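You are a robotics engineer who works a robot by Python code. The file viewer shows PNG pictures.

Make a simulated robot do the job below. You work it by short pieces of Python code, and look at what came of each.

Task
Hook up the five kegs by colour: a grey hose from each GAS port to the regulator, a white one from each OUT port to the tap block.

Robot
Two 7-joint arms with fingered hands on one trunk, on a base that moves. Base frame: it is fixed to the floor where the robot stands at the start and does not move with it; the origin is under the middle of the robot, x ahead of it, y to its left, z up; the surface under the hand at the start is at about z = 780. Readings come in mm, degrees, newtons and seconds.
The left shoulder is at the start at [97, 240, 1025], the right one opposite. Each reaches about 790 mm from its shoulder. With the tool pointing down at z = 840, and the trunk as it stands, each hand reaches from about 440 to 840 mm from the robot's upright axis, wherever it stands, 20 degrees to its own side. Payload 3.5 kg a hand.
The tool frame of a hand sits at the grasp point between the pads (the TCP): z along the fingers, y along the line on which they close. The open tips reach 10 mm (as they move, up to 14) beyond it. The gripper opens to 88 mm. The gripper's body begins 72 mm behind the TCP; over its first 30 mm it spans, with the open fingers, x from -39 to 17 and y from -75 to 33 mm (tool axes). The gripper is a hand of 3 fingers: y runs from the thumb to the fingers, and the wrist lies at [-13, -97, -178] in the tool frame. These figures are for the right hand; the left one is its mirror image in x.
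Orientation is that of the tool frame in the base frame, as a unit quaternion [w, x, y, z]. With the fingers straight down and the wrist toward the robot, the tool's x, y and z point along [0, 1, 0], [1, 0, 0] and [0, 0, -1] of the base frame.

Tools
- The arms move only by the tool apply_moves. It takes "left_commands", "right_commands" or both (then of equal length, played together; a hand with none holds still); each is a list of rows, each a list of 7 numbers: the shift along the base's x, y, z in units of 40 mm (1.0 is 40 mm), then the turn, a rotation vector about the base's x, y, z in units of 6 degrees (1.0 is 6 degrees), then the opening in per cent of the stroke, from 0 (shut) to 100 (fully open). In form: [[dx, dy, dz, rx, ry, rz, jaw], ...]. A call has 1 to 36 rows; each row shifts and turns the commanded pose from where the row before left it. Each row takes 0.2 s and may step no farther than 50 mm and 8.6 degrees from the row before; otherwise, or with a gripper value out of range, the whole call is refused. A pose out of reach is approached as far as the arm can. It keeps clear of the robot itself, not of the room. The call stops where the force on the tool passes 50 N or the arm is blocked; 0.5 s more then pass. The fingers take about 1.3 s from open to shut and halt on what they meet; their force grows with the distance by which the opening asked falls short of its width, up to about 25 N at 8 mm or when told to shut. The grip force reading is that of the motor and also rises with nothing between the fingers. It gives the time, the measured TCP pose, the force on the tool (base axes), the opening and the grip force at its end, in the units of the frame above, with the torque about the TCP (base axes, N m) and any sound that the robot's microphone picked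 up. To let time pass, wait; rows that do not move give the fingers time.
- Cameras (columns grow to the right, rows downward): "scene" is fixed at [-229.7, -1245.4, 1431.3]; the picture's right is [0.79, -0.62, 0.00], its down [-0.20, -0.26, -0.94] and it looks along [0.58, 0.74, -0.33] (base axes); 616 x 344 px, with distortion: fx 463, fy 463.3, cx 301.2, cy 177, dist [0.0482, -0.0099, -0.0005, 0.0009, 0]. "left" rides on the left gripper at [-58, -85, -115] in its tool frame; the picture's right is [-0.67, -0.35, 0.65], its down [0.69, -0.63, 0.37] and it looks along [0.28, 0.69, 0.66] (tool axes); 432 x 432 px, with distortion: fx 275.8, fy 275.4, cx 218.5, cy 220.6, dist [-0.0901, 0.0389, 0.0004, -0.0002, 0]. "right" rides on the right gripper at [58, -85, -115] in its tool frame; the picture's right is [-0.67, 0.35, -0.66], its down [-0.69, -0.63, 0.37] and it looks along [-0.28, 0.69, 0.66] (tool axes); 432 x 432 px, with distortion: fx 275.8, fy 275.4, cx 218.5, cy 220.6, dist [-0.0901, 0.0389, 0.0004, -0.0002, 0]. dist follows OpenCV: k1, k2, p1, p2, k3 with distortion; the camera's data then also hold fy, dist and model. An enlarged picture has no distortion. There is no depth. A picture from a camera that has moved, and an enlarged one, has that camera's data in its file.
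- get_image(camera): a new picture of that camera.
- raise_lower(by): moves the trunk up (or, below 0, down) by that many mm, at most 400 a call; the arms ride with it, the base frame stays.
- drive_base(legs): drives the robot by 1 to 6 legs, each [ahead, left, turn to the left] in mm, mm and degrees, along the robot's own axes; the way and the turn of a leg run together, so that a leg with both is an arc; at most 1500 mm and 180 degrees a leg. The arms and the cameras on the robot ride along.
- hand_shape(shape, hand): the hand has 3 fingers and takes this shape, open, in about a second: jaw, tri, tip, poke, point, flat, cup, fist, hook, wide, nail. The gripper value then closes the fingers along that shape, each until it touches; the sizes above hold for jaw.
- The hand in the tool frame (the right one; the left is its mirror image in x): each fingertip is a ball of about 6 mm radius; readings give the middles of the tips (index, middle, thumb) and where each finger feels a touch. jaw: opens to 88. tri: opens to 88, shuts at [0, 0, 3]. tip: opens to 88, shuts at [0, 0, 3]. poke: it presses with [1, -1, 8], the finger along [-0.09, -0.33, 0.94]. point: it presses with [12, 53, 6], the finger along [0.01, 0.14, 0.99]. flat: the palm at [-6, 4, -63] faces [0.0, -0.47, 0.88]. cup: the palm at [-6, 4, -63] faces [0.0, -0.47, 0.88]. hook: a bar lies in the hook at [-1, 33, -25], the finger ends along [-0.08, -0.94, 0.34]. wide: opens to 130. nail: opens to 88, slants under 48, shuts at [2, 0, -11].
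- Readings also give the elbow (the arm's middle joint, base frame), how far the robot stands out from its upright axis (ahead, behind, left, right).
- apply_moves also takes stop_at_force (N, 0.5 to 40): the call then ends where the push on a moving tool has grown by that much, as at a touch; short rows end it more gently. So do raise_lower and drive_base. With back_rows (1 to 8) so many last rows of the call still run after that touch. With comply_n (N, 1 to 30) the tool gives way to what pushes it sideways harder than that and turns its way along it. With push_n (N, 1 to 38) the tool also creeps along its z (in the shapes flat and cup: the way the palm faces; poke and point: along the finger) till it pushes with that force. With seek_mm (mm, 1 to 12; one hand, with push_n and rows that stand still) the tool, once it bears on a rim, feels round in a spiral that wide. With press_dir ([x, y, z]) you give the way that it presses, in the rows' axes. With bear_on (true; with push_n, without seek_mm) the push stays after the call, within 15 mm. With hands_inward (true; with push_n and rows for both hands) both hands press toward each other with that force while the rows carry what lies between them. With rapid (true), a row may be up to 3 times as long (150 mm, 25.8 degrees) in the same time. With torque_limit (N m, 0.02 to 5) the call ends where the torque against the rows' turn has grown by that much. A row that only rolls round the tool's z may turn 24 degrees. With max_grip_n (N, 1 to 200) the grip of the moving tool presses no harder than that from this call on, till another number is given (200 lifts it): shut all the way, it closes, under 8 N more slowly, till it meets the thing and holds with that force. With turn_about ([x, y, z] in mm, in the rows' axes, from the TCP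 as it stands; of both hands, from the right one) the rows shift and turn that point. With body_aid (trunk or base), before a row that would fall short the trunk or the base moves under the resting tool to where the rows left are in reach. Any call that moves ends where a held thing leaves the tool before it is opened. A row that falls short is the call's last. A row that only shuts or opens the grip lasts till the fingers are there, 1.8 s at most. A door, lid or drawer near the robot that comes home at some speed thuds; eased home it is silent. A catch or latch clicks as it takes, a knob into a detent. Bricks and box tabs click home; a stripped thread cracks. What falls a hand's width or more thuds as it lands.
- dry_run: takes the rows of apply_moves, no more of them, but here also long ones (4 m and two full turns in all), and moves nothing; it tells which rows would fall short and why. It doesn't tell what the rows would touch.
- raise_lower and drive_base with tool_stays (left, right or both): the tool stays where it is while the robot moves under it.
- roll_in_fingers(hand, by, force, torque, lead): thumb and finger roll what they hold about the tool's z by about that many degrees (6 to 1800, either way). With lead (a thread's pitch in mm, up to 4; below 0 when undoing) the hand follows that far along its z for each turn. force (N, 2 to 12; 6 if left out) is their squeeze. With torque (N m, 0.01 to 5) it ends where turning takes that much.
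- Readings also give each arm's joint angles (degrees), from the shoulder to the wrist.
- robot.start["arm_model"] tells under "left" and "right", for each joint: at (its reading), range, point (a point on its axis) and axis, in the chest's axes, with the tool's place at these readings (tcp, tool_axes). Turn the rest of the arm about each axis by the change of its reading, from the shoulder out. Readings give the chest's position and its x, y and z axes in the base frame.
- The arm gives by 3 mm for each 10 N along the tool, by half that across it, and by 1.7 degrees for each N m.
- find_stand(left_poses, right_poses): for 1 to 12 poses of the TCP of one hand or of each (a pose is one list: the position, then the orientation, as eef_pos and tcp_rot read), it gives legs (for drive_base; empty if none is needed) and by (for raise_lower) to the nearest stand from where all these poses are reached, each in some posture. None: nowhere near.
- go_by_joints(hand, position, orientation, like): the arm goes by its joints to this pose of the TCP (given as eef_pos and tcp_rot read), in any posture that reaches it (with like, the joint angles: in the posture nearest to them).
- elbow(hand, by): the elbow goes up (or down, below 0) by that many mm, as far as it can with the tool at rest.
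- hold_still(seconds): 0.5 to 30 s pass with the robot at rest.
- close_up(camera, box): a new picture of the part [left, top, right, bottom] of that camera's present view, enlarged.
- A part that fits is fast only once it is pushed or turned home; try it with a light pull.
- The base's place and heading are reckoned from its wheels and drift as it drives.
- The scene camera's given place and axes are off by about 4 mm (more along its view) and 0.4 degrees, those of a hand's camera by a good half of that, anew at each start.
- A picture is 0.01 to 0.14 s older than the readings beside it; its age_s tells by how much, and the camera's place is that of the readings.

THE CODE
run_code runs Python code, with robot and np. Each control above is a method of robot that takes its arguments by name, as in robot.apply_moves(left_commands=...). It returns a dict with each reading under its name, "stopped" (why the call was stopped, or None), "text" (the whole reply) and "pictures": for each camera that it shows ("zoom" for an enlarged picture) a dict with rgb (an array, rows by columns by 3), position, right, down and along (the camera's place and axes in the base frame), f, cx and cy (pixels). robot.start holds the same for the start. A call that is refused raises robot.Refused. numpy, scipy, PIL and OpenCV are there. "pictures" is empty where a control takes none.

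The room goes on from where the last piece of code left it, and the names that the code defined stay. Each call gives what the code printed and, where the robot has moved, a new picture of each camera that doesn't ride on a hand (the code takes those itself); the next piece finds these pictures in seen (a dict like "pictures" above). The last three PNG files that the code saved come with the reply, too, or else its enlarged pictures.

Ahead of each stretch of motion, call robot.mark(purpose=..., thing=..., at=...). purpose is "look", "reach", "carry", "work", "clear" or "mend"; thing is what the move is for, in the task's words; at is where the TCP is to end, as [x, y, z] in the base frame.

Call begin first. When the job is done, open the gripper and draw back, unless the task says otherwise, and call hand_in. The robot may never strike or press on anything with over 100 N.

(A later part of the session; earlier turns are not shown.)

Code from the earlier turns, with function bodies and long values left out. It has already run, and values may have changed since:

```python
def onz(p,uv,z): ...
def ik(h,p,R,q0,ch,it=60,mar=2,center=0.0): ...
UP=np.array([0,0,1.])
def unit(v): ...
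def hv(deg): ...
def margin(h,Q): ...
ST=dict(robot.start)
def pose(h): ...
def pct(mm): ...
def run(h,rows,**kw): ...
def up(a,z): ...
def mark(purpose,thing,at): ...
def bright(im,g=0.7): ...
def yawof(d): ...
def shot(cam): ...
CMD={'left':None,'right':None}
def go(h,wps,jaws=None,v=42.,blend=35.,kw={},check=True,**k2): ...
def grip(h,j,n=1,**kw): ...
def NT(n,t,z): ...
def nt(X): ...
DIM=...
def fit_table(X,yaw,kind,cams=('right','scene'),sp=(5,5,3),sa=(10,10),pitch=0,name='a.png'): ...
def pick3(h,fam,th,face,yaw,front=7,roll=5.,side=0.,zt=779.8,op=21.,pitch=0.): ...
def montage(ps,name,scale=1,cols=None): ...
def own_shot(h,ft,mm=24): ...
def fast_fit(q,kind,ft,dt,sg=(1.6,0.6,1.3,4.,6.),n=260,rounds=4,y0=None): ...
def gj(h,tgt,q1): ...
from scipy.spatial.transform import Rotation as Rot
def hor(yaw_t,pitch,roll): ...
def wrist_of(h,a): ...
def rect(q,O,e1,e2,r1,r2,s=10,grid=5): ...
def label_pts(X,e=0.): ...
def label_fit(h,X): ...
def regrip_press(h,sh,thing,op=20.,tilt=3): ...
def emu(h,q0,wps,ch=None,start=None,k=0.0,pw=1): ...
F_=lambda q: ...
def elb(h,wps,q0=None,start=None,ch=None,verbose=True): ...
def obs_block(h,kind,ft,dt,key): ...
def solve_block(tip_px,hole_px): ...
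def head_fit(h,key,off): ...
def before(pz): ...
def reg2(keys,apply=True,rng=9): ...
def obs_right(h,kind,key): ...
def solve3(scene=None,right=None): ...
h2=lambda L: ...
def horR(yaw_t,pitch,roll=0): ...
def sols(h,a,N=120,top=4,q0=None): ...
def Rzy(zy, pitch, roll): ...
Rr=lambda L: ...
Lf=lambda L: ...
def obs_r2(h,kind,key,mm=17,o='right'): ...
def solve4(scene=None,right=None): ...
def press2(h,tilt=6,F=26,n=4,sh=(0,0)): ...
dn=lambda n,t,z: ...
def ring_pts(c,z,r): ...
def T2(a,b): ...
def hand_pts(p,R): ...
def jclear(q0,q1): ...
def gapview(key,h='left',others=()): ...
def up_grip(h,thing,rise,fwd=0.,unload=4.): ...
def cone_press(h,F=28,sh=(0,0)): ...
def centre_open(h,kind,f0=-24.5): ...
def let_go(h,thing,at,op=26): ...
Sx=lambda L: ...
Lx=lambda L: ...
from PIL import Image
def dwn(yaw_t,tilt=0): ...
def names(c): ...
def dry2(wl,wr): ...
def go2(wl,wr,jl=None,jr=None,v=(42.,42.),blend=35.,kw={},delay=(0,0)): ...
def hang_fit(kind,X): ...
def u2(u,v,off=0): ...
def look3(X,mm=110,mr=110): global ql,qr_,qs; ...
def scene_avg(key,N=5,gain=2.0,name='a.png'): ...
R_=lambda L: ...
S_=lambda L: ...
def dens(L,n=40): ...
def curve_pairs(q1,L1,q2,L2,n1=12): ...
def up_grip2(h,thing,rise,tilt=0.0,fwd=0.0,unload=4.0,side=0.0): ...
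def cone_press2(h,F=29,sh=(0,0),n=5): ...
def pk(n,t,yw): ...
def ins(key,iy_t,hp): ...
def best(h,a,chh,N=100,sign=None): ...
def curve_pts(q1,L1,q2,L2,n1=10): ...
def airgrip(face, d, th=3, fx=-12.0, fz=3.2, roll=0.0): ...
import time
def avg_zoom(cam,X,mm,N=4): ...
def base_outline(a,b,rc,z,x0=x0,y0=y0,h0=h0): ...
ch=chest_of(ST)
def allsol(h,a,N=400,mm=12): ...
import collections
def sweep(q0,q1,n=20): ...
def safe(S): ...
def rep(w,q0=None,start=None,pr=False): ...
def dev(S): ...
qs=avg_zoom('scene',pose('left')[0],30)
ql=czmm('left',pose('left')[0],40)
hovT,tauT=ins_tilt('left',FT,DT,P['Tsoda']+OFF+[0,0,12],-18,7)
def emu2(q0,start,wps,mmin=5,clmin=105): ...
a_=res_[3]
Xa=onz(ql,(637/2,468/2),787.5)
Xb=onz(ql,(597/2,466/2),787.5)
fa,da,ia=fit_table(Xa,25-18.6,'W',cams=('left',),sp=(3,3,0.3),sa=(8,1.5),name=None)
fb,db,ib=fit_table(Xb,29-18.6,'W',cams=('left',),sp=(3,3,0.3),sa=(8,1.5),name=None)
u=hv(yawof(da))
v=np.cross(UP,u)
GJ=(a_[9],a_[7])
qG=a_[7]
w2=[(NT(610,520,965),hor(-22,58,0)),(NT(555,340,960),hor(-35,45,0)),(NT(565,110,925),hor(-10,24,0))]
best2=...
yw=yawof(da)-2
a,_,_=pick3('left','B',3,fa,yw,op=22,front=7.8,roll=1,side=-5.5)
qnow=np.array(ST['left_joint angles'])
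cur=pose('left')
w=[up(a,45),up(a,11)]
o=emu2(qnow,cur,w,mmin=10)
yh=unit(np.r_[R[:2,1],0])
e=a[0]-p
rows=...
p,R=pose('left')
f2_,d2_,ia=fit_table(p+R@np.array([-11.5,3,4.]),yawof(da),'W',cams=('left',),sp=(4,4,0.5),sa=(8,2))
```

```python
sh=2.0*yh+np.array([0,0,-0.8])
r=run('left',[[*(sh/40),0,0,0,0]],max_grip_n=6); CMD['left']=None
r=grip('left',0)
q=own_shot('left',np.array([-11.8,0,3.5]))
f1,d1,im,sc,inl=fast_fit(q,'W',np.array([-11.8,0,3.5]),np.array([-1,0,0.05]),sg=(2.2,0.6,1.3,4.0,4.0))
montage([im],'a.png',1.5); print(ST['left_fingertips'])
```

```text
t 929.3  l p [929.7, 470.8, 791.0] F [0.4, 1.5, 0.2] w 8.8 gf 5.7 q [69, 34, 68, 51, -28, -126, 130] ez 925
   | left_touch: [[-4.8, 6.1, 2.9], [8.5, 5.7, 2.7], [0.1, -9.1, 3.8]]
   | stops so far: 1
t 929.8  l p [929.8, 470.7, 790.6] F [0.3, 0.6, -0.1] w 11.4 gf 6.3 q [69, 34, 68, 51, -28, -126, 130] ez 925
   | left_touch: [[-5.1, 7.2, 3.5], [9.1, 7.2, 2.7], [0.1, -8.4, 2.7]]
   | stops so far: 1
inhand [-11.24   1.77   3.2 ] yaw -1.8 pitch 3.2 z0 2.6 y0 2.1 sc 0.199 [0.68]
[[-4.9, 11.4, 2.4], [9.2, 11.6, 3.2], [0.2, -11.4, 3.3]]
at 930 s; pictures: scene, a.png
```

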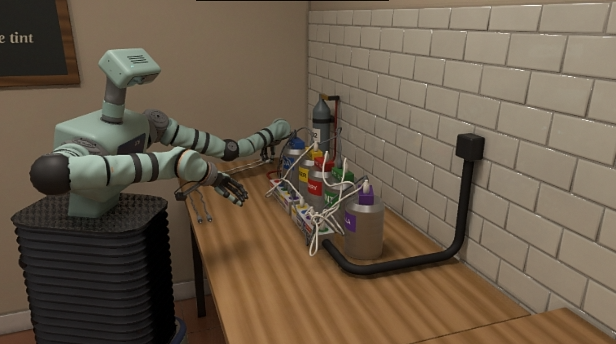

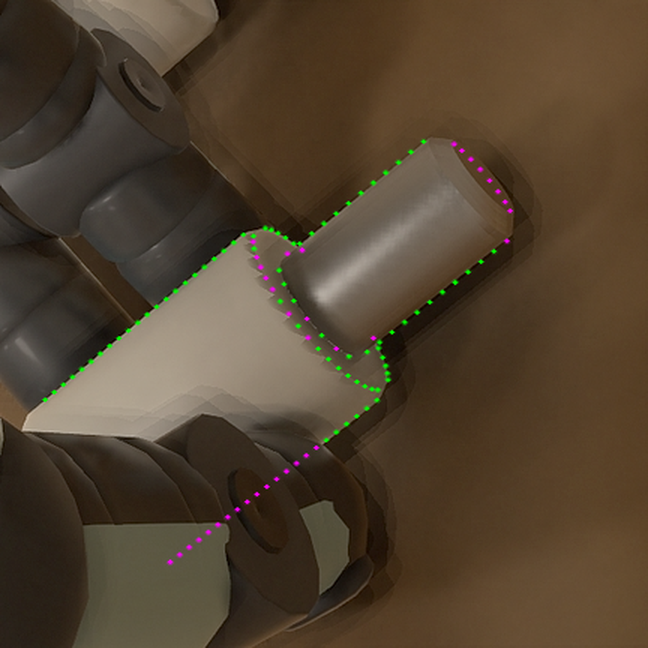

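```python
r=run('left',[[0,0,0,0,0,0,pct(19)],[0,0,2.6/40,0,0,0,pct(19)]]); CMD['left']=None
r=grip('left',0,max_grip_n=6)
r=grip('left',0)
def seat(kind='W',ft=np.array([-11.5,0,3.5]),dt=np.array([-1,0,0.05]),save=True):
    q=own_shot('left',ft)
    f1,d1,im,sc,inl=fast_fit(q,kind,ft,dt,sg=(2.2,0.6,1.3,4.0,4.0),n=160,rounds=3)
    z0=f1[2]-d1[2]*f1[0]/d1[0]; y0=f1[1]-d1[1]*f1[0]/d1[0]
    print('   seat %.1f pitch %.1f'%(z0-1.39*y0,np.degrees(np.arcsin(d1[2]))))
    if save: montage([im],'a.png',1.5)
    return f1,d1,z0-1.39*y0
f1,d1,s_=seat()
ql=shot('left'); Image.fromarray(bright(ql['rgb'])).resize((864,864),Image.LANCZOS).save('b.png')
```

```text
t 931.3  l p [931.2, 469.6, 792.4] F [-0.2, -0.2, 0.6] w 17.3 gf 0.1 q [70, 34, 68, 51, -28, -126, 130] ez 923
   | stops so far: 1
t 932.5  l p [931.1, 469.2, 792.7] F [0.2, -0.4, 0.6] w 11.2 gf 6.0 q [70, 34, 68, 51, -28, -126, 130] ez 923
   | left_touch: [[-4.4, 8.3, 4.6], [8.9, 8.4, 5.4], [0.2, -6.6, 4.2]]
   | stops so far: 1
t 932.8  l p [931.0, 469.3, 792.8] F [0.1, -0.1, -0.1] w 10.7 gf 6.6 q [70, 34, 68, 51, -28, -126, 130] ez 923
   | left_touch: [[-6.0, 7.2, 4.5], [9.1, 8.2, 5.1], [-0.2, -7.6, 4.4]]
   | stops so far: 1
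inhand [-10.08   2.45   7.97] yaw -1.1 pitch 3.8 z0 7.3 y0 2.6 sc 0.211 [0.62]
   seat 3.6 pitch 3.8
at 933 s; pictures: scene, a.png, b.png
```

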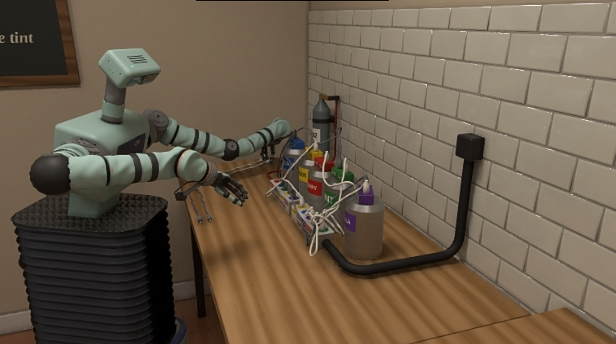

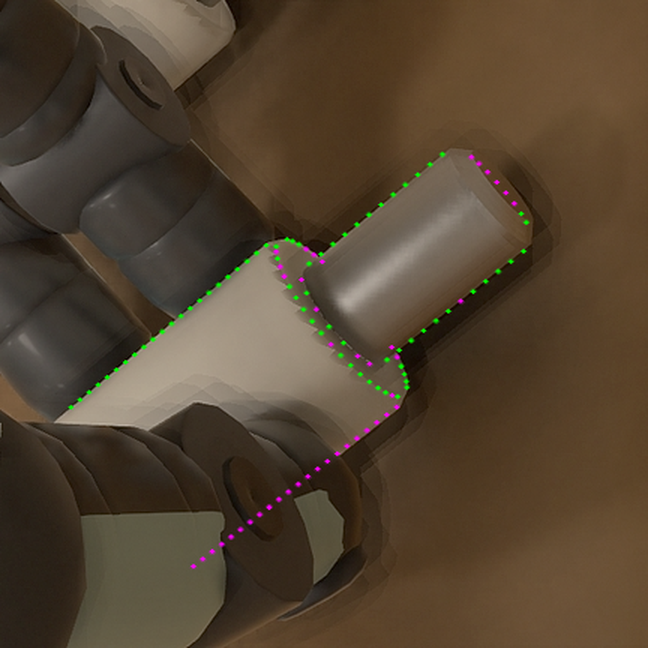

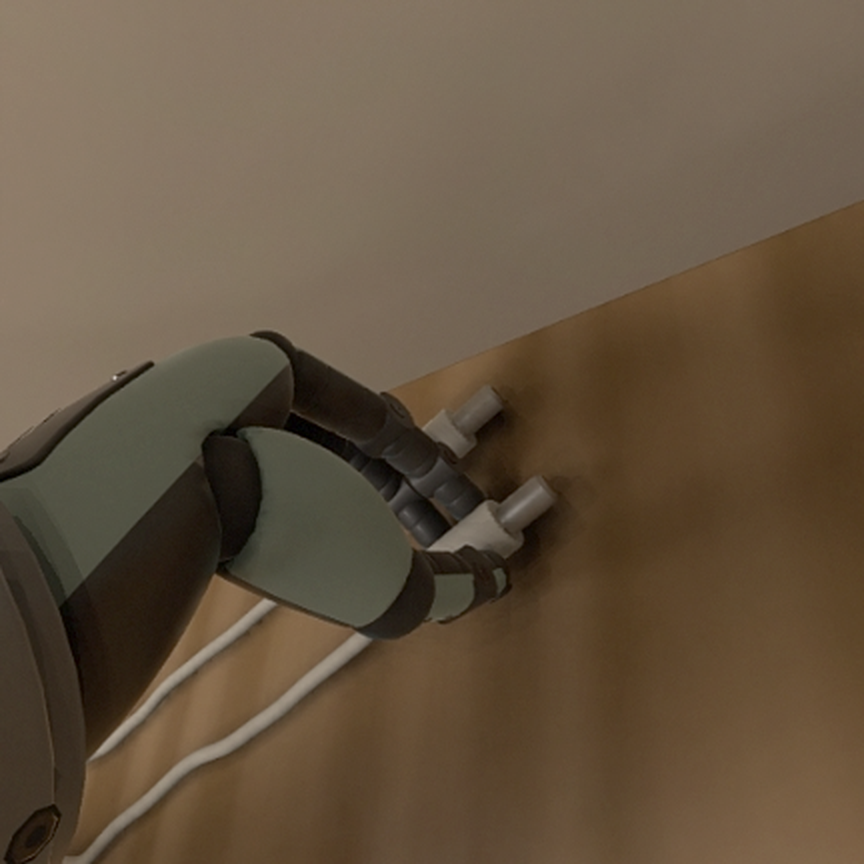

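```python
mark('carry','white hose plug to the soda port of the tap block',hovT[0])
r=grip('left',0,max_grip_n=11)
f1,d1,s_=seat(save=False)
r=run('left',[[0,0,0.25,0,0,0,0],[0,0,0.3,0,0,0,0]]); CMD['left']=None
f1,d1,s_=seat()
ql=shot('left'); Image.fromarray(bright(ql['rgb'])).resize((864,864),Image.LANCZOS).save('b.png')
```

```text
t 933.2  l p [931.1, 469.4, 792.9] F [0.1, 0.8, 0.2] w 10.2 gf 11.2 q [70, 34, 68, 51, -28, -126, 130] ez 926
   | left_touch: [[-4.7, 7.0, 5.1], [8.4, 7.7, 4.8], [-0.1, -7.2, 4.3]]
   | stops so far: 1
inhand [-9.98  2.41  7.94] yaw -1.4 pitch 3.3 z0 7.4 y0 2.7 sc 0.205 [0.68]
   seat 3.7 pitch 3.3
t 934.0  l p [930.9, 468.5, 815.5] F [-0.3, -0.2, 0.2] w 9.9 gf 10.9 q [72, 35, 68, 52, -29, -128, 129] ez 934
   | left_touch: [[-6.1, 7.3, 4.7], [9.8, 8.2, 4.6], [-0.1, -6.6, 4.5]]
   | stops so far: 1
inhand [-11.26   2.24   6.16] yaw -1.2 pitch 2.6 z0 5.7 y0 2.5 sc 0.186 [0.66]
   seat 2.2 pitch 2.6
at 934 s; pictures: scene, a.png, b.png
```

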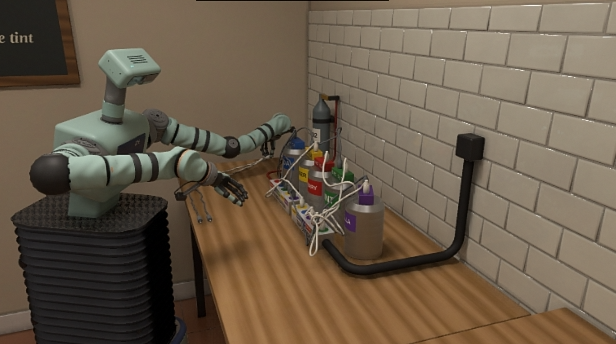

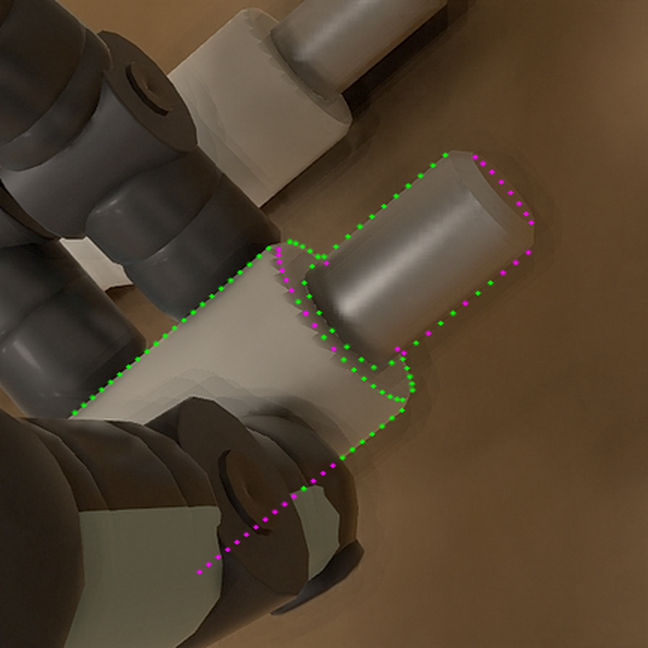

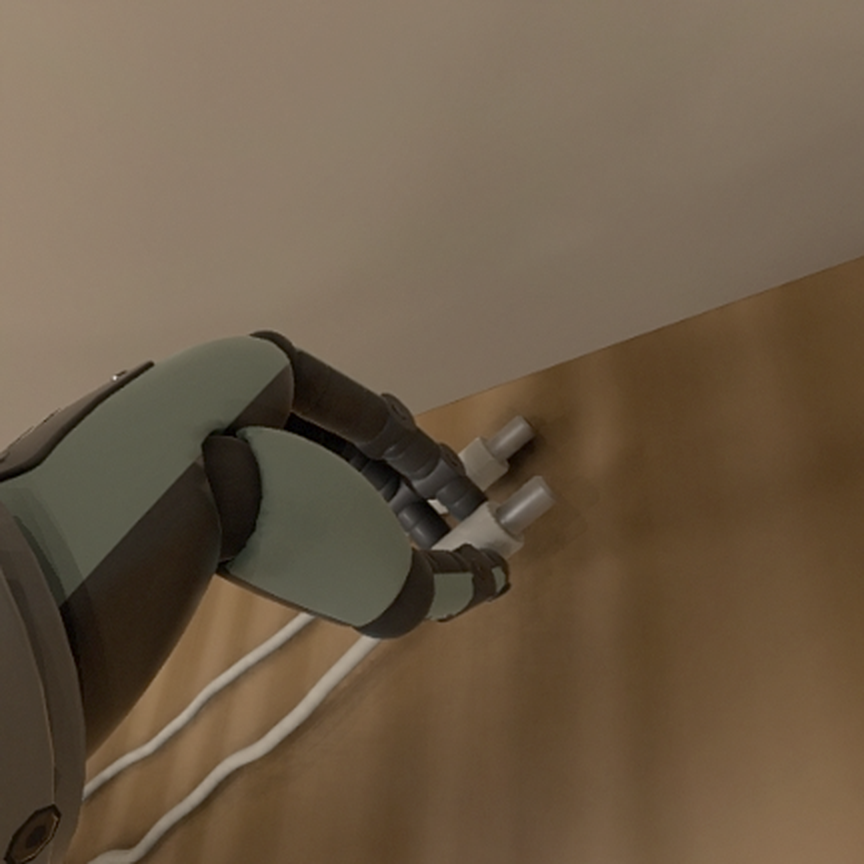

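```python
w=[(NT(715,735,880),hor(185,88,0)),(NT(685,715,930),hor(162,88,0))]
r=go('left',w,v=34,blend=25,check=False)
tz=[t[2] for t in r['left_touch'] if isinstance(t,list)] if isinstance(r.get('left_touch'),list) else None
print(r.get('left_touch'),tz)
q_a=own_shot('left',np.array([-11.5,0,3.5]))
if not r['stopped'] and ST['left_grip_width']>8:
    r=gj('left',GJ[0],GJ[1])
q_b=own_shot('left',np.array([-11.5,0,3.5]))
montage([bright(q_a['rgb']),bright(q_b['rgb'])],'a.png',1.5)
```

```text
t 936.9  l p [877.0, 461.0, 929.3] F [0.2, -0.1, -0.7] w 9.0 gf 11.1 q [66, 28, 56, 95, -7, -138, 70] ez 900
   | left_touch: [[-6.9, 7.1, 3.8], [9.4, 7.0, 5.3], [-1.5, -6.8, 3.4]]
   | stops so far: 1
   err [-0.3  1.8 -0.7] ang 0.27 rows 10
[[-6.9, 7.1, 3.8], [9.4, 7.0, 5.3], [-1.5, -6.8, 3.4]] [3.8, 5.3, 3.4]
t 938.3 stopped (left hand): the held thing left the tool; the commanded pose is now the measured one l p [913.3, 433.2, 967.4] F [0.0, 0.4, 0.4] w 0.1 gf 4.3 q [68, 36, 51, 90, 16, -140, 52] ez 926
   | heard: thud
   | stops so far: 1
at 938 s; pictures: scene, a.png
```

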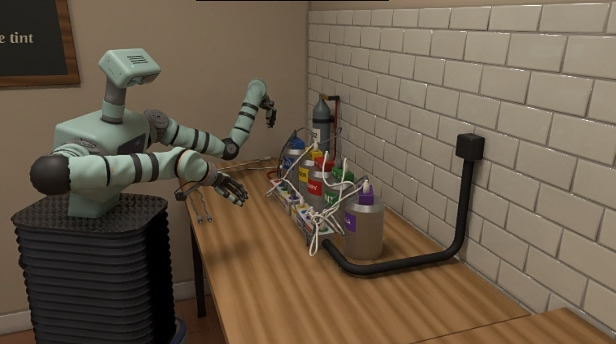

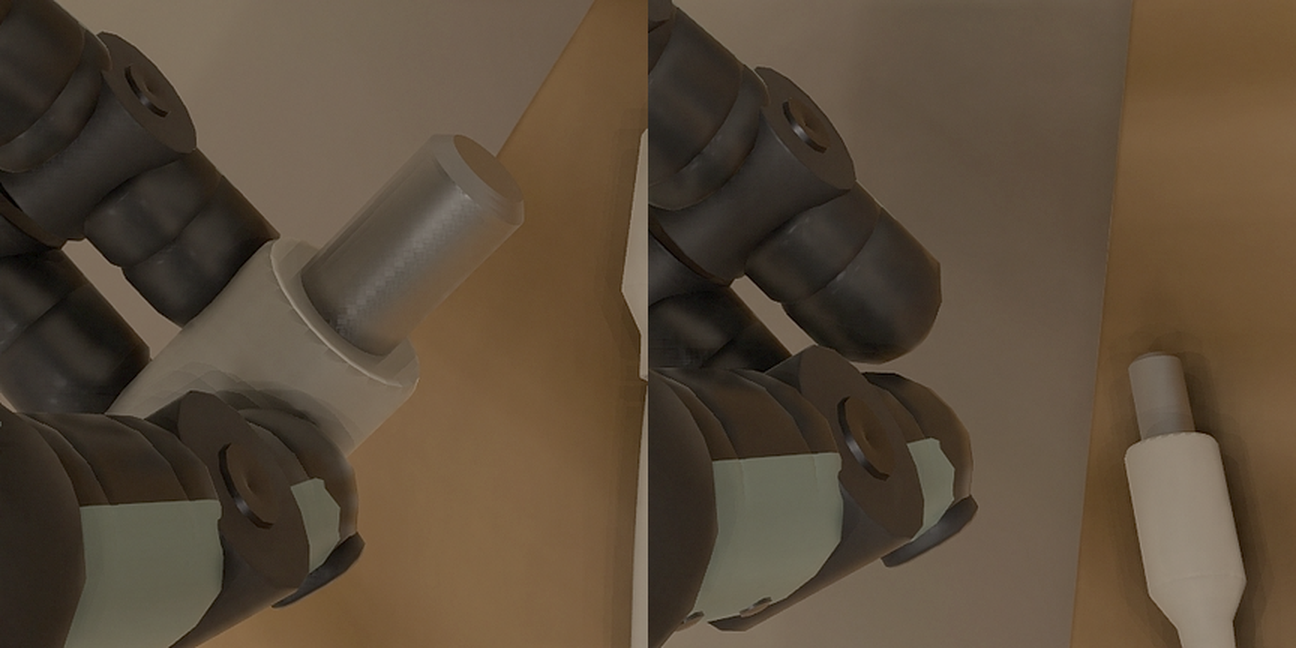

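```python
f1,d1,im,sc,inl=fast_fit(q_a,'W',np.array([-11,0,3.0]),np.array([-1,0,-0.12]),sg=(2.2,0.6,1.3,4.0,9.0))
look3(NT(640,740,800),170,300)
print(nt(pose('left')[0]))
```

```text
inhand [-10.32   2.1    8.03] yaw -0.4 pitch -4.9 z0 8.9 y0 2.2 sc 0.192 [0.68]
[727.42 701.88 967.4 ]
at 938 s; pictures: a.png, b.png
```

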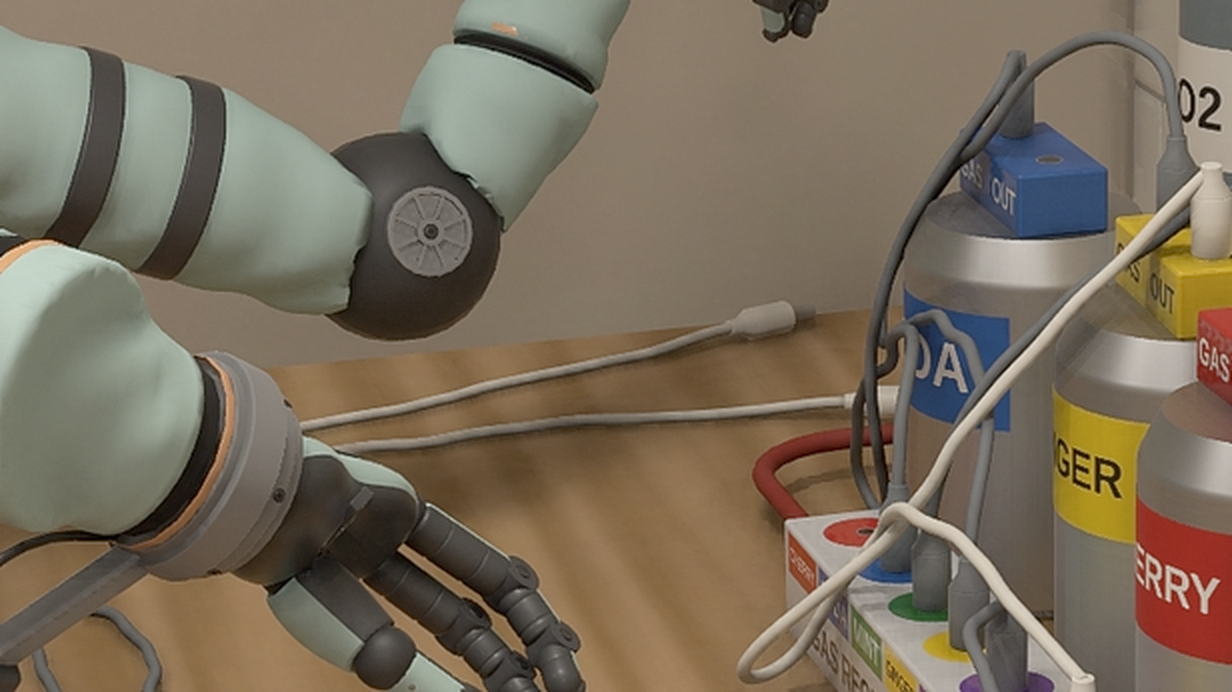

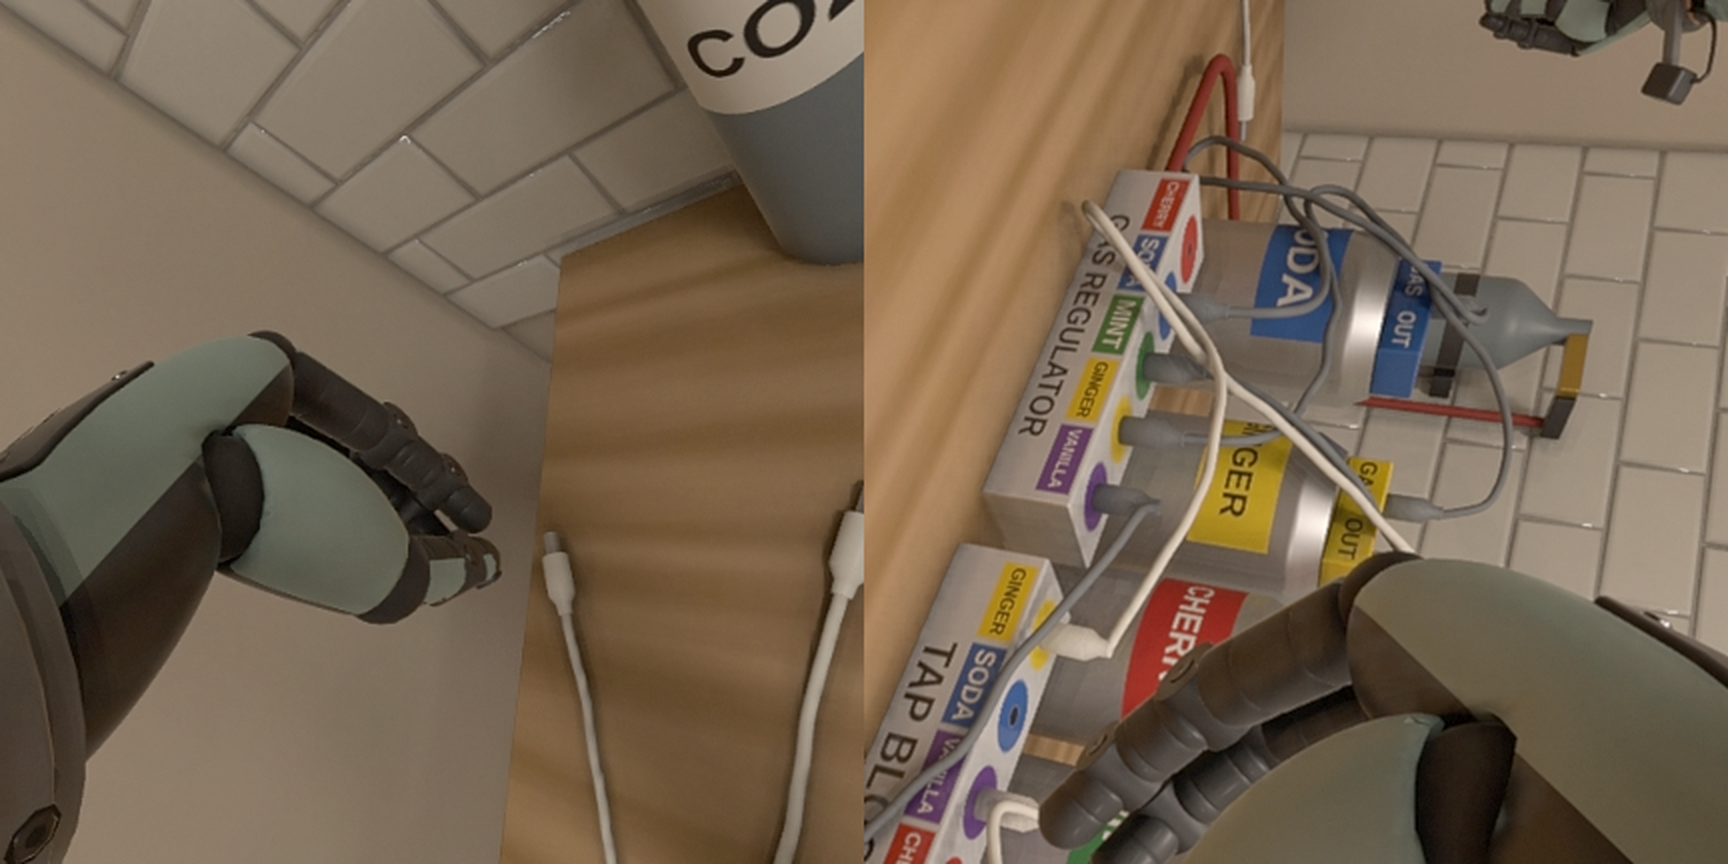

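```python
Xb=onz(ql,(556/2,555/2),787.8); print(nt(Xb))
fb,db,ib=fit_table(Xb,30-18.6,'W',cams=('left','scene'),sp=(4,4,0.5),sa=(8,1.5))
print('edge',[nt(onz(ql,(u/2,v/2),779.8)).round().tolist() for u,v in ((560,262),(531,560),(501,860))])
print('hose',[nt(onz(ql,(u/2,v/2),783)).round().tolist() for u,v in ((610,860),(790,860),(848,515),(840,595))])
print([nt(onz(qs,(u/2,v/2),783)).round().tolist() for u,v in ((305,428),(345,447),(848,400),(760,475),(790,520))])
pkB,_,_=pick3('left','B',3,fb,yawof(db),op=22,front=7.8,roll=2)
Q,E=allsol('left',pkB,N=600,mm=3)
cl=collections.defaultdict(list)
for q,e in zip(Q,E): cl[(int(np.sign(q[2])),int(np.sign(q[4])),int(np.sign(q[5])),int(np.sign(q[6])))].append((q,e))
for k,v in cl.items():
    v.sort(key=lambda a:a[1][2])
    print(k,len(v))
    for q,e in [v[0],v[len(v)//2],v[-1]]: print('    ',q.round(),nt(e).round(),'m%.0f'%margin('left',q[None])[0])
```

```text
[754.53 796.4  787.8 ]
plug [968.93 516.23 788.34] nt [753.66 798.31 788.34] yaw -0.4 pitch 0.1 sc 0.41
edge [[986.0, 818.0, 780.0], [752.0, 821.0, 780.0], [576.0, 821.0, 780.0]]
hose [[602.0, 751.0, 783.0], [631.0, 671.0, 783.0], [775.0, 643.0, 783.0], [739.0, 648.0, 783.0]]
[[477.0, 707.0, 783.0], [490.0, 672.0, 783.0], [736.0, 663.0, 783.0], [665.0, 567.0, 783.0], [661.0, 502.0, 783.0]]
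(-1, 1, -1, 1) 206
     [  47.   65.   -1.   45.   64. -133.  153.] [466. 678. 952.] m19
     [  58.   80.  -51.   46.   97. -116.  157.] [ 470.  695. 1016.] m15
     [ 100.   77. -144.   46.  137.  -84.  144.] [ 497.  644. 1088.] m3
(1, 1, -1, 1) 78
     [  56.   46.   46.   46.    3. -125.  126.] [482. 607. 915.] m39
     [  50.   54.   26.   45.   33. -133.  141.] [472. 643. 923.] m31
     [  47.   65.    1.   45.   63. -133.  152.] [466. 676. 951.] m20
(1, -1, -1, 1) 154
     [  57.   45.   48.   46.   -0. -124.  125.] [483. 603. 916.] m40
     [ 74.  38.  85.  46. -57. -99. 104.] [507. 541. 949.] m44
     [ 100.   50.  144.   46. -144.  -68.  110.] [ 524.  543. 1058.] m3
(-1, -1, 1, -1) 104
     [  58.   80.  -51.   46. -160.  116. -101.] [ 470.  695. 1015.] m4
     [  78.   83.  -92.   46. -130.  102.  -90.] [ 480.  682. 1054.] m34
     [ 100.   77. -144.   46.  -92.   84.  -84.] [ 497.  644. 1088.] m3
(1, 1, 1, -1) 230
     [  56.   46.   46.   46.   96.  125. -141.] [482. 607. 915.] m31
     [  48.   59.   15.   45.  128.  134. -133.] [469. 660. 933.] m30
     [ 100.   49.  143.   46.    0.   69. -108.] [ 524.  542. 1056.] m4
(-1, 1, 1, -1) 20
     [  47.   65.   -1.   45.  147.  133. -125.] [466. 678. 952.] m17
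     [  47.   68.   -7.   45.  155.  131. -121.] [465. 683. 961.] m9
     [  48.   69.  -12.   45.  161.  130. -118.] [465. 686. 967.] m3
(1, -1, 1, -1) 2
     [ 100.   49.  143.   46.   -0.   69. -108.] [ 524.  542. 1057.] m4
     [ 100.   50.  144.   46.   -1.   68. -108.] [ 524.  543. 1058.] m3
     [ 100.   50.  144.   46.   -1.   68. -108.] [ 524.  543. 1058.] m3
at 938 s; pictures: a.png
```

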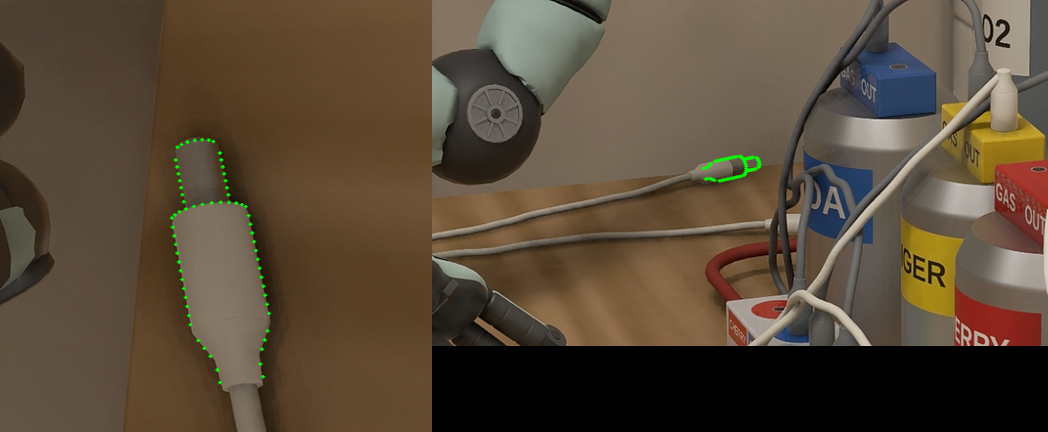

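```python
seeds=[np.array(q,float) for q in ([50,54,26,45,33,-133,141],[47,65,-1,45,64,-133,153],[50,73,-25,45,84,-126,157],[58,80,-51,46,97,-116,157])]
seeds=[ik('left',pkB[0],pkB[1],q,ch)[0] for q in seeds]
rng=np.random.default_rng(2); t0=time.time(); found=[]; N=0
def mk(v):
    return [(pkB[0]+[0,0,12],pkB[1]),
       (NT(v[0],v[1],808),hor(v[2],v[3],v[12])),
       (NT(v[4],v[5],815),hor(v[6],v[7],v[13])),
       (NT(v[8],v[9],v[14]),hor(v[10],v[11],0)),
       (NT(555,340,v[15]),hor(v[16],v[17],0)),(NT(575,100,915),hor(-8,25,0))]
lo=np.array([640,690,130,78, 560,600,50,65, 540,500,-20,40,-10,-10,830,880,-40,35.])
hi=np.array([750,780,185,95, 720,760,130,92, 650,660,60,70,10,10,870,940,-10,60.])
while time.time()-t0<110:
    N+=1; v=rng.uniform(lo,hi); i=rng.integers(len(seeds))
    o=emu2(seeds[i],pkB,mk(v),mmin=4,clmin=85)
    if o: found.append((o,v,i))
print(N,len(found))
found.sort(key=lambda a:-min(a[0][0],15)-min(a[0][1],120)/3+a[0][2]/3)
for o,v,i in found[:8]: print('m %.0f cl %.0f step %.0f'%o[:3],i,v.round())
```

```text
1277 204
m 16 cl 120 step 9 1 [656. 734. 137.  83. 633. 734.  59.  67. 627. 655.  17.  49.  -9.   2. 858. 888. -32.  58.]
m 16 cl 127 step 9 1 [646. 777. 133.  87. 635. 746.  92.  67. 605. 624. -17.  55.   7.   2. 850. 889. -30.  58.]
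m 14 cl 136 step 10 2 [708. 740. 133.  93. 663. 624.  90.  89. 637. 565.  -1.  69.   5.   3. 846. 932. -34.  56.]
m 14 cl 126 step 9 2 [707. 748. 167.  81. 698. 615.  52.  89. 606. 587.  34.  68.   6.   7. 850. 923. -30.  53.]
m 14 cl 128 step 12 2 [684. 761. 156.  87. 643. 633.  91.  72. 593. 538. -12.  65.  -2.   9. 860. 931. -39.  48.]
m 16 cl 140 step 14 1 [726. 719. 162.  86. 656. 697. 101.  72. 582. 637.  -6.  48.  -1.   7. 835. 938. -40.  53.]
m 14 cl 140 step 11 2 [693. 779. 179.  80. 571. 639.  61.  83. 648. 629.   0.  60.  -1.  -9. 863. 931. -27.  56.]
m 15 cl 141 step 14 1 [732. 696. 148.  85. 707. 626.  71.  70. 545. 531. -17.  58.  -6.  -4. 859. 925. -28.  57.]
at 938 s; pictures: none, as the robot has not moved
```

```python
def mk(v):
    return [(pkB[0]+[0,0,12],pkB[1]),
       (NT(v[0],v[1],806),hor(v[2],v[3],v[12])),
       (NT(v[4],v[5],812),hor(v[6],v[7],v[13])),
       (NT(v[8],v[9],v[14]),hor(v[10],v[11],0)),
       (NT(545,340,v[15]),hor(v[16],v[17],0)),(NT(565,110,v[18]),hor(-8,v[19],0))]
lo=np.array([690,715,125,80, 650,620,45,62, 570,510,-25,45,-6,-6,822,840,-40,35.,870,18])
hi=np.array([725,760,170,92, 690,670,100,85, 620,560,30,65,6,6,840,875,-15,62.,900,35])
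t0=time.time(); found=[]; N=0
while time.time()-t0<120:
    N+=1; v=rng.uniform(lo,hi); i=rng.integers(1,3)
    o=emu2(seeds[i],pkB,mk(v)+[hovT],mmin=8,clmin=92)
    if o: found.append((o,v,i))
print(N,len(found))
found.sort(key=lambda a:-min(a[0][0],15)-min(a[0][1],110)/3+a[0][2]/3+(a[1][17]+a[1][11]+a[1][15]-840)/8)
for o,v,i in found[:6]: print('m %.0f cl %.0f step %.0f'%o[:3],i,v.round())
qnow=np.array(ST['left_joint angles'])
for i in (1,2):
    hb=up(pkB,45); qh=ik('left',hb[0],hb[1],seeds[i],ch)[0]
    S=sweep(qnow,qh,6); print(qh.round()); print(S.round())
```

```text
1033 169
m 15 cl 110 step 10 1 [702. 758. 165.  81. 677. 666.  61.  62. 611. 521. -23.  45.  -1.   2. 834. 853. -31.  54. 879.  35.]
m 15 cl 114 step 11 1 [718. 758. 148.  92. 684. 669.  70.  66. 616. 540.   7.  52.   3.   3. 827. 850. -28.  61. 898.  26.]
m 14 cl 120 step 9 2 [699. 734. 130.  88. 684. 666.  52.  73. 611. 526. -17.  49.  -6.   5. 836. 855. -36.  61. 891.  33.]
m 13 cl 109 step 9 1 [705. 757. 135.  89. 688. 638.  86.  79. 607. 532.  18.  55.  -3.  -4. 829. 845. -35.  58. 882.  34.]
m 14 cl 115 step 11 2 [701. 745. 169.  86. 679. 627.  55.  70. 595. 511. -20.  53.  -3.   3. 840. 846. -38.  60. 889.  30.]
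m 14 cl 119 step 8 2 [717. 758. 139.  86. 684. 661.  73.  74. 610. 514. -21.  61.  -4.   6. 834. 851. -27.  58. 890.  34.]
[  49.   67.    3.   48.   68. -143.  156.]
[[ 724.  699.  973.  651.  633. 1151.  499.  538.  927.  704.  592. 1082.]
 [ 752.  689.  970.  678.  620. 1146.  498.  565.  929.  737.  583. 1081.]
 [ 772.  685.  954.  703.  613. 1130.  495.  590.  934.  768.  582. 1068.]
 [ 781.  691.  926.  724.  614. 1105.  490.  615.  940.  794.  592. 1044.]
 [ 780.  711.  894.  741.  627. 1074.  484.  638.  947.  814.  619. 1013.]
 [ 767.  746.  861.  751.  652. 1040.  477.  660.  956.  823.  664.  979.]
 [ 741.  795.  836.  752.  690. 1009.  469.  680.  966.  818.  726.  951.]]
[  52.   77.  -23.   48.   89. -134.  160.]
[[ 724.  699.  973.  651.  633. 1151.  499.  538.  927.  704.  592. 1082.]
 [ 765.  673.  989.  678.  605. 1159.  500.  569.  936.  738.  566. 1096.]
 [ 791.  653.  978.  704.  584. 1147.  498.  598.  947.  769.  548. 1088.]
 [ 803.  652.  945.  728.  578. 1118.  493.  625.  959.  797.  549. 1060.]
 [ 798.  675.  902.  746.  593. 1080.  486.  651.  972.  818.  578. 1020.]
 [ 778.  725.  861.  756.  631. 1040.  477.  676.  987.  828.  638.  979.]
 [ 741.  795.  836.  752.  690. 1009.  465.  699. 1003.  818.  726.  951.]]
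at 938 s; pictures: none, as the robot has not moved
```

```python
print('cyl base',[nt(onz(ql,(u/2,v/2),779.8)).round().tolist() for u,v in ((783,245),(810,260),(850,264))])
cur=pose('left'); hb=up(pkB,45); qh=ik('left',hb[0],hb[1],seeds[1],ch)[0]
print('yaw now',np.degrees(np.arctan2(*(cur[1][:,0][[1,0]])))+18.6)
for pre in [(NT(705,790,910),hor(160,88,0)),(NT(715,790,890),hor(180,88,0))]:
    o=emu2(qnow,cur,[pre],mmin=8); print(o[:3]); q0=o[3][-1,:7]; print(q0.round())
    print(sweep(q0,qh,6).round())
```

```text
cyl base [[933.0, 661.0, 780.0], [918.0, 649.0, 780.0], [908.0, 631.0, 780.0]]
yaw now 130.9759897322897
(np.float64(26.23129278738466), 122.1424992587954, np.float64(2.7787393290594338))
[  58.   40.   58.   82.    5. -131.   70.]
[[ 705.  790.  910.  666.  701. 1088.  481.  584.  902.  734.  689. 1023.]
 [ 739.  771.  919.  689.  682. 1094.  482.  602.  912.  762.  671. 1034.]
 [ 761.  755.  915.  710.  666. 1089.  481.  619.  922.  786.  658. 1032.]
 [ 772.  747.  900.  727.  657. 1076.  479.  636.  933.  804.  655. 1020.]
 [ 772.  750.  879.  741.  657. 1056.  477.  651.  943.  817.  664.  999.]
 [ 762.  766.  856.  750.  668. 1033.  473.  666.  954.  822.  688.  974.]
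 [ 741.  795.  836.  752.  690. 1009.  469.  680.  966.  818.  726.  951.]]
(np.float64(26.06799495469184), 132.79873302057217, np.float64(3.6766538697776667))
[  63.   41.   58.   69.   -8. -131.   91.]
[[ 715.  790.  890.  709.  693. 1068.  492.  574.  921.  777.  705. 1003.]
 [ 743.  781.  901.  721.  681. 1076.  491.  594.  927.  795.  694. 1018.]
 [ 762.  772.  902.  732.  671. 1075.  488.  613.  934.  808.  684. 1021.]
 [ 771.  766.  893.  741.  665. 1066.  485.  631.  941.  818.  680. 1013.]
 [ 771.  767.  877.  748.  665. 1051.  480.  648.  949.  824.  685.  996.]
 [ 760.  777.  856.  752.  673. 1031.  475.  665.  957.  824.  700.  974.]
 [ 741.  795.  836.  752.  690. 1009.  469.  680.  966.  818.  726.  951.]]
at 938 s; pictures: none, as the robot has not moved
```

```python
mark('mend','white hose for the soda keg',pkB[0])
hb=up(pkB,50); qh=ik('left',hb[0],hb[1],0.7*seeds[1]+0.3*seeds[2],ch)[0]; print(qh.round())
r=gj('left',hb,qh)
fb,db,ib=fit_table(fb,yawof(db),'W',cams=('left',),sp=(4,4,0.5),sa=(8,1.5))
look3(NT(720,780,820),170,300)
montage(ib,'c.png',1.2)
```

```text
[  49.   70.   -4.   48.   76. -142.  158.]
t 940.4  l p [956.2, 517.6, 841.0] F [0.7, 1.4, 0.1] w 0.1 gf 11.2 q [48, 70, -1, 51, 77, -146, 161] ez 970
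   | stops so far: 1
plug [967.61 514.6  787.73] nt [752.93 796.35 787.73] yaw -0.4 pitch -0.9 sc 0.59
at 940 s; pictures: scene, a.png, b.png, c.png
```

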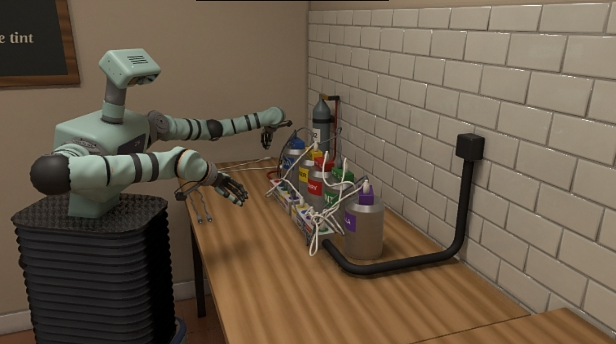

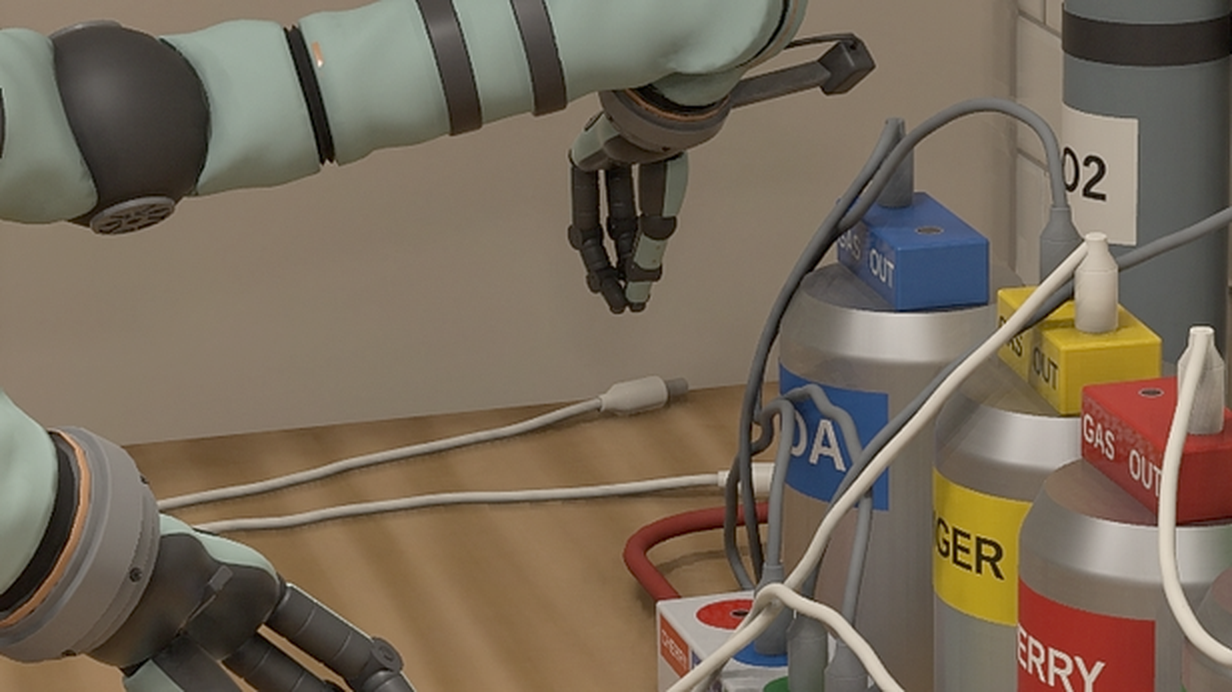

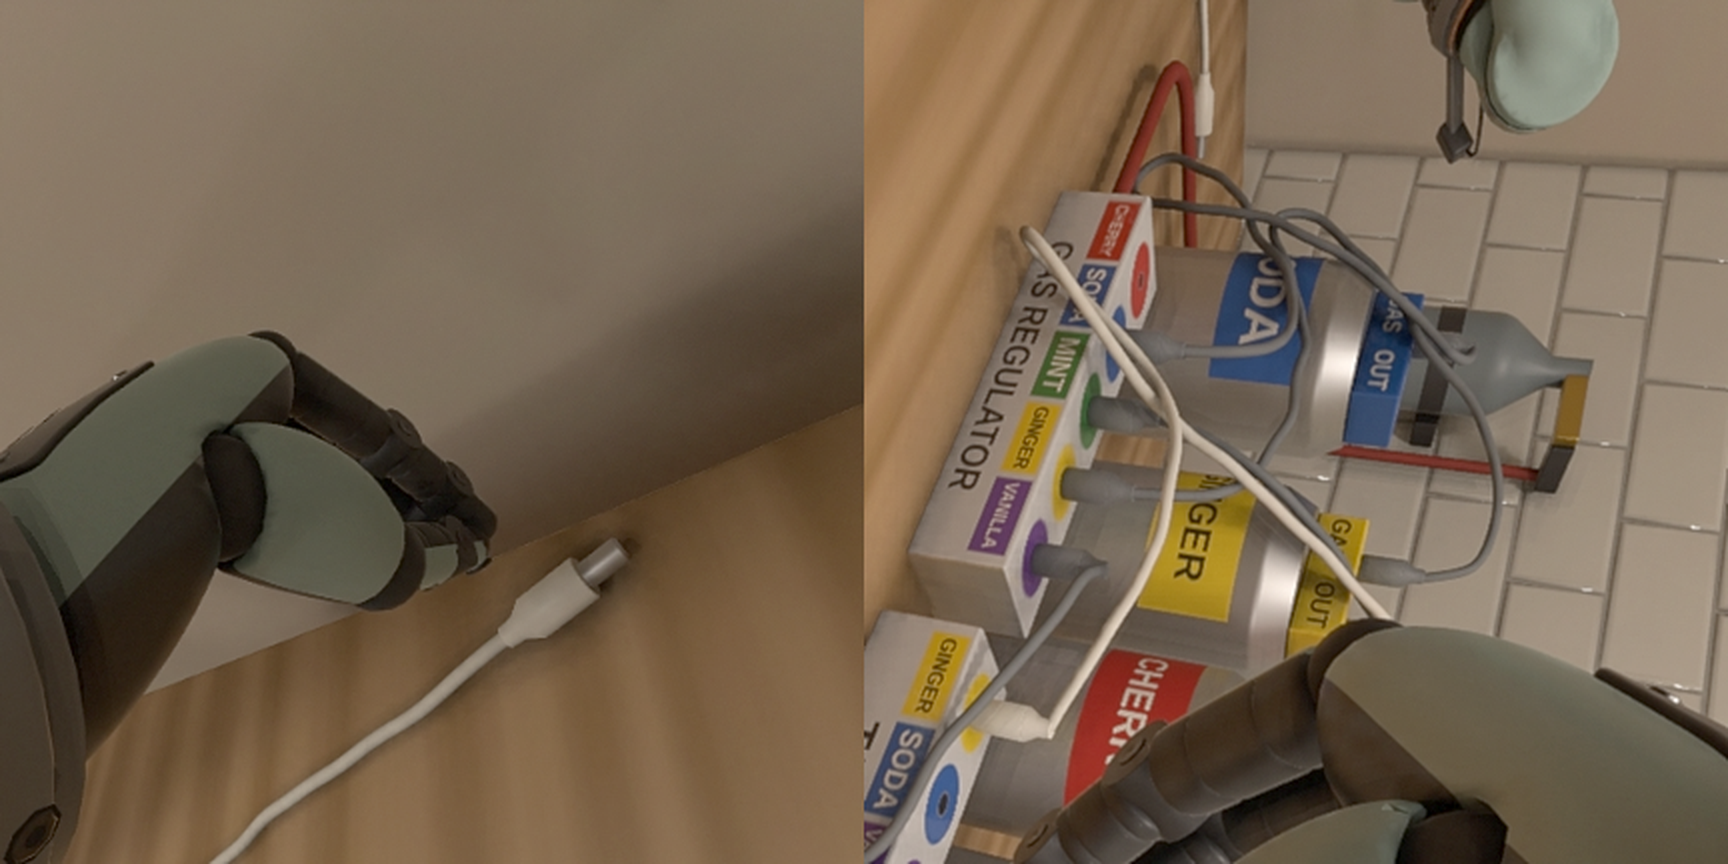

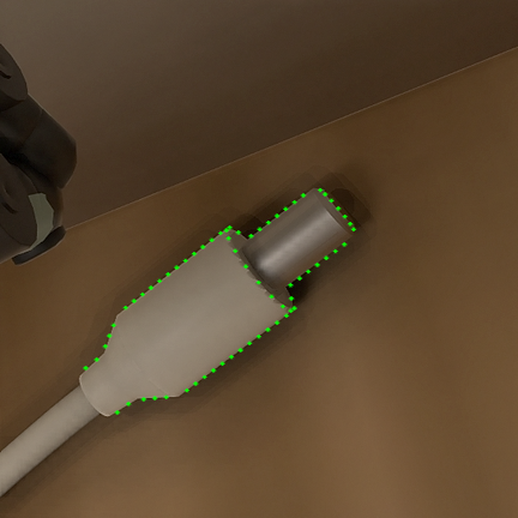

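```python
pkB,_,_=pick3('left','B',3,fb,yawof(db),op=22,front=7.8,roll=1.5)
qnow=np.array(ST['left_joint angles']); cur=pose('left')
o=emu2(qnow,cur,[pkB]); qp=o[3][-1,:7]; print(qp.round())
cand=[]
for _,v,i in found[:40]:
    o=emu2(qp,pkB,mk(v)+[hovT],mmin=8,clmin=92)
    if o: cand.append((o,v))
cand.sort(key=lambda a:-min(a[0][0],14)-min(a[0][1],110)/3+a[0][2]/3+(a[1][17]+a[1][11]+a[1][15]-840)/8)
for o,v in cand[:4]: print('m %.0f cl %.0f step %.0f'%o[:3],v.round())
V=cand[0][1]; print(cand[0][0][3][::5].round())
def longrows(start,wps,j=0):
    rows=[]; c=start
    for w in wps:
        rows.append([*((w[0]-c[0])/40),*(np.degrees(Rot.from_matrix(w[1]@c[1].T).as_rotvec())/6),j]); c=w
    return [[float(x) for x in r_] for r_ in rows]
print(robot.dry_run(left_commands=longrows(cur,[pkB]+mk(V)+[hovT]))['text'][:400])
```

```text
[  47.   67.   -5.   46.   70. -132.  155.]
m 14 cl 113 step 10 [702. 758. 165.  81. 677. 666.  61.  62. 611. 521. -23.  45.  -1.   2. 834. 853. -31.  54. 879.  35.]
m 14 cl 114 step 9 [705. 757. 135.  89. 688. 638.  86.  79. 607. 532.  18.  55.  -3.  -4. 829. 845. -35.  58. 882.  34.]
m 13 cl 110 step 8 [716. 728. 152.  88. 650. 621.  58.  77. 615. 536. -13.  48.   1.  -5. 835. 850. -18.  60. 897.  31.]
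m 16 cl 110 step 9 [708. 746. 151.  91. 656. 668.  74.  66. 584. 545. -23.  59.  -2.   5. 836. 856. -40.  56. 898.  33.]
[[  47.   67.   -5.   47.   71. -133.  155.  464.  685.  960.  751.  689.  971.]
 [  36.   70.   -0.   63.   79. -139.  148.  439.  715.  952.  722.  673.  980.]
 [  26.   72.    3.   78.   82. -137.  134.  415.  741.  951.  687.  655.  983.]
 [  18.   74.    5.   89.   75. -125.  116.  394.  761.  955.  651.  636.  978.]
 [   9.   76.    9.   99.   68. -110.   96.  373.  779.  963.  618.  629.  975.]
 [  -0.   77.   14.  105.   62.  -95.   76.  352.  794.  973.  589.  632.  974.]
 [  -8.   77.   20.  109.   61.  -80.   53.  334.  806.  980.  569.  641.  974.]
 [ -14.   78.   24.  111.   65.  -66.   28.  321.  814.  990.  559.  655.  977.]
 [ -20.   75.   29.  116.   68.  -52.    3.  297.  822.  987.  533.  659.  973.]
 [ -26.   76.   31.  117.   81.  -39.  -28.  288.  828. 1000.  522.  664.  970.]
 [ -24.   75.   30.  117.  107.  -39.  -66.  290.  826.  994.  526.  664.  969.]
 [ -15.   72.   27.  114.  125.  -54.  -89.  303.  816.  969.  542.  655.  970.]
 [   0.   87.    7.  124.  114.  -41.  -70.  368.  792. 1021.  526.  554.  990.]
 [  39.   81.  -25.  129.   92.  -48.  -36.  439.  730.  997.  507.  451. 1004.]
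 [  56.   57.  -37.  126.   60.  -70.   -4.  483.  620.  927.  472.  343. 1000.]
 [  66.   34.  -45.  112.   39.  -85.    9.  482.  494.  896.  441.  225.  991.]
 [  70.   25.  -53.   91.    7.  -71.   11.  470.  443.  894.  461.  158.  929.]]
every row is in reach
left fingertips at the last pose, as now bent (base frame): [[628.0, -182.0, 864.0], [630.0, -180.0, 878.0], [629.0, -177.0, 870.0]]
at 940 s; pictures: scene
```

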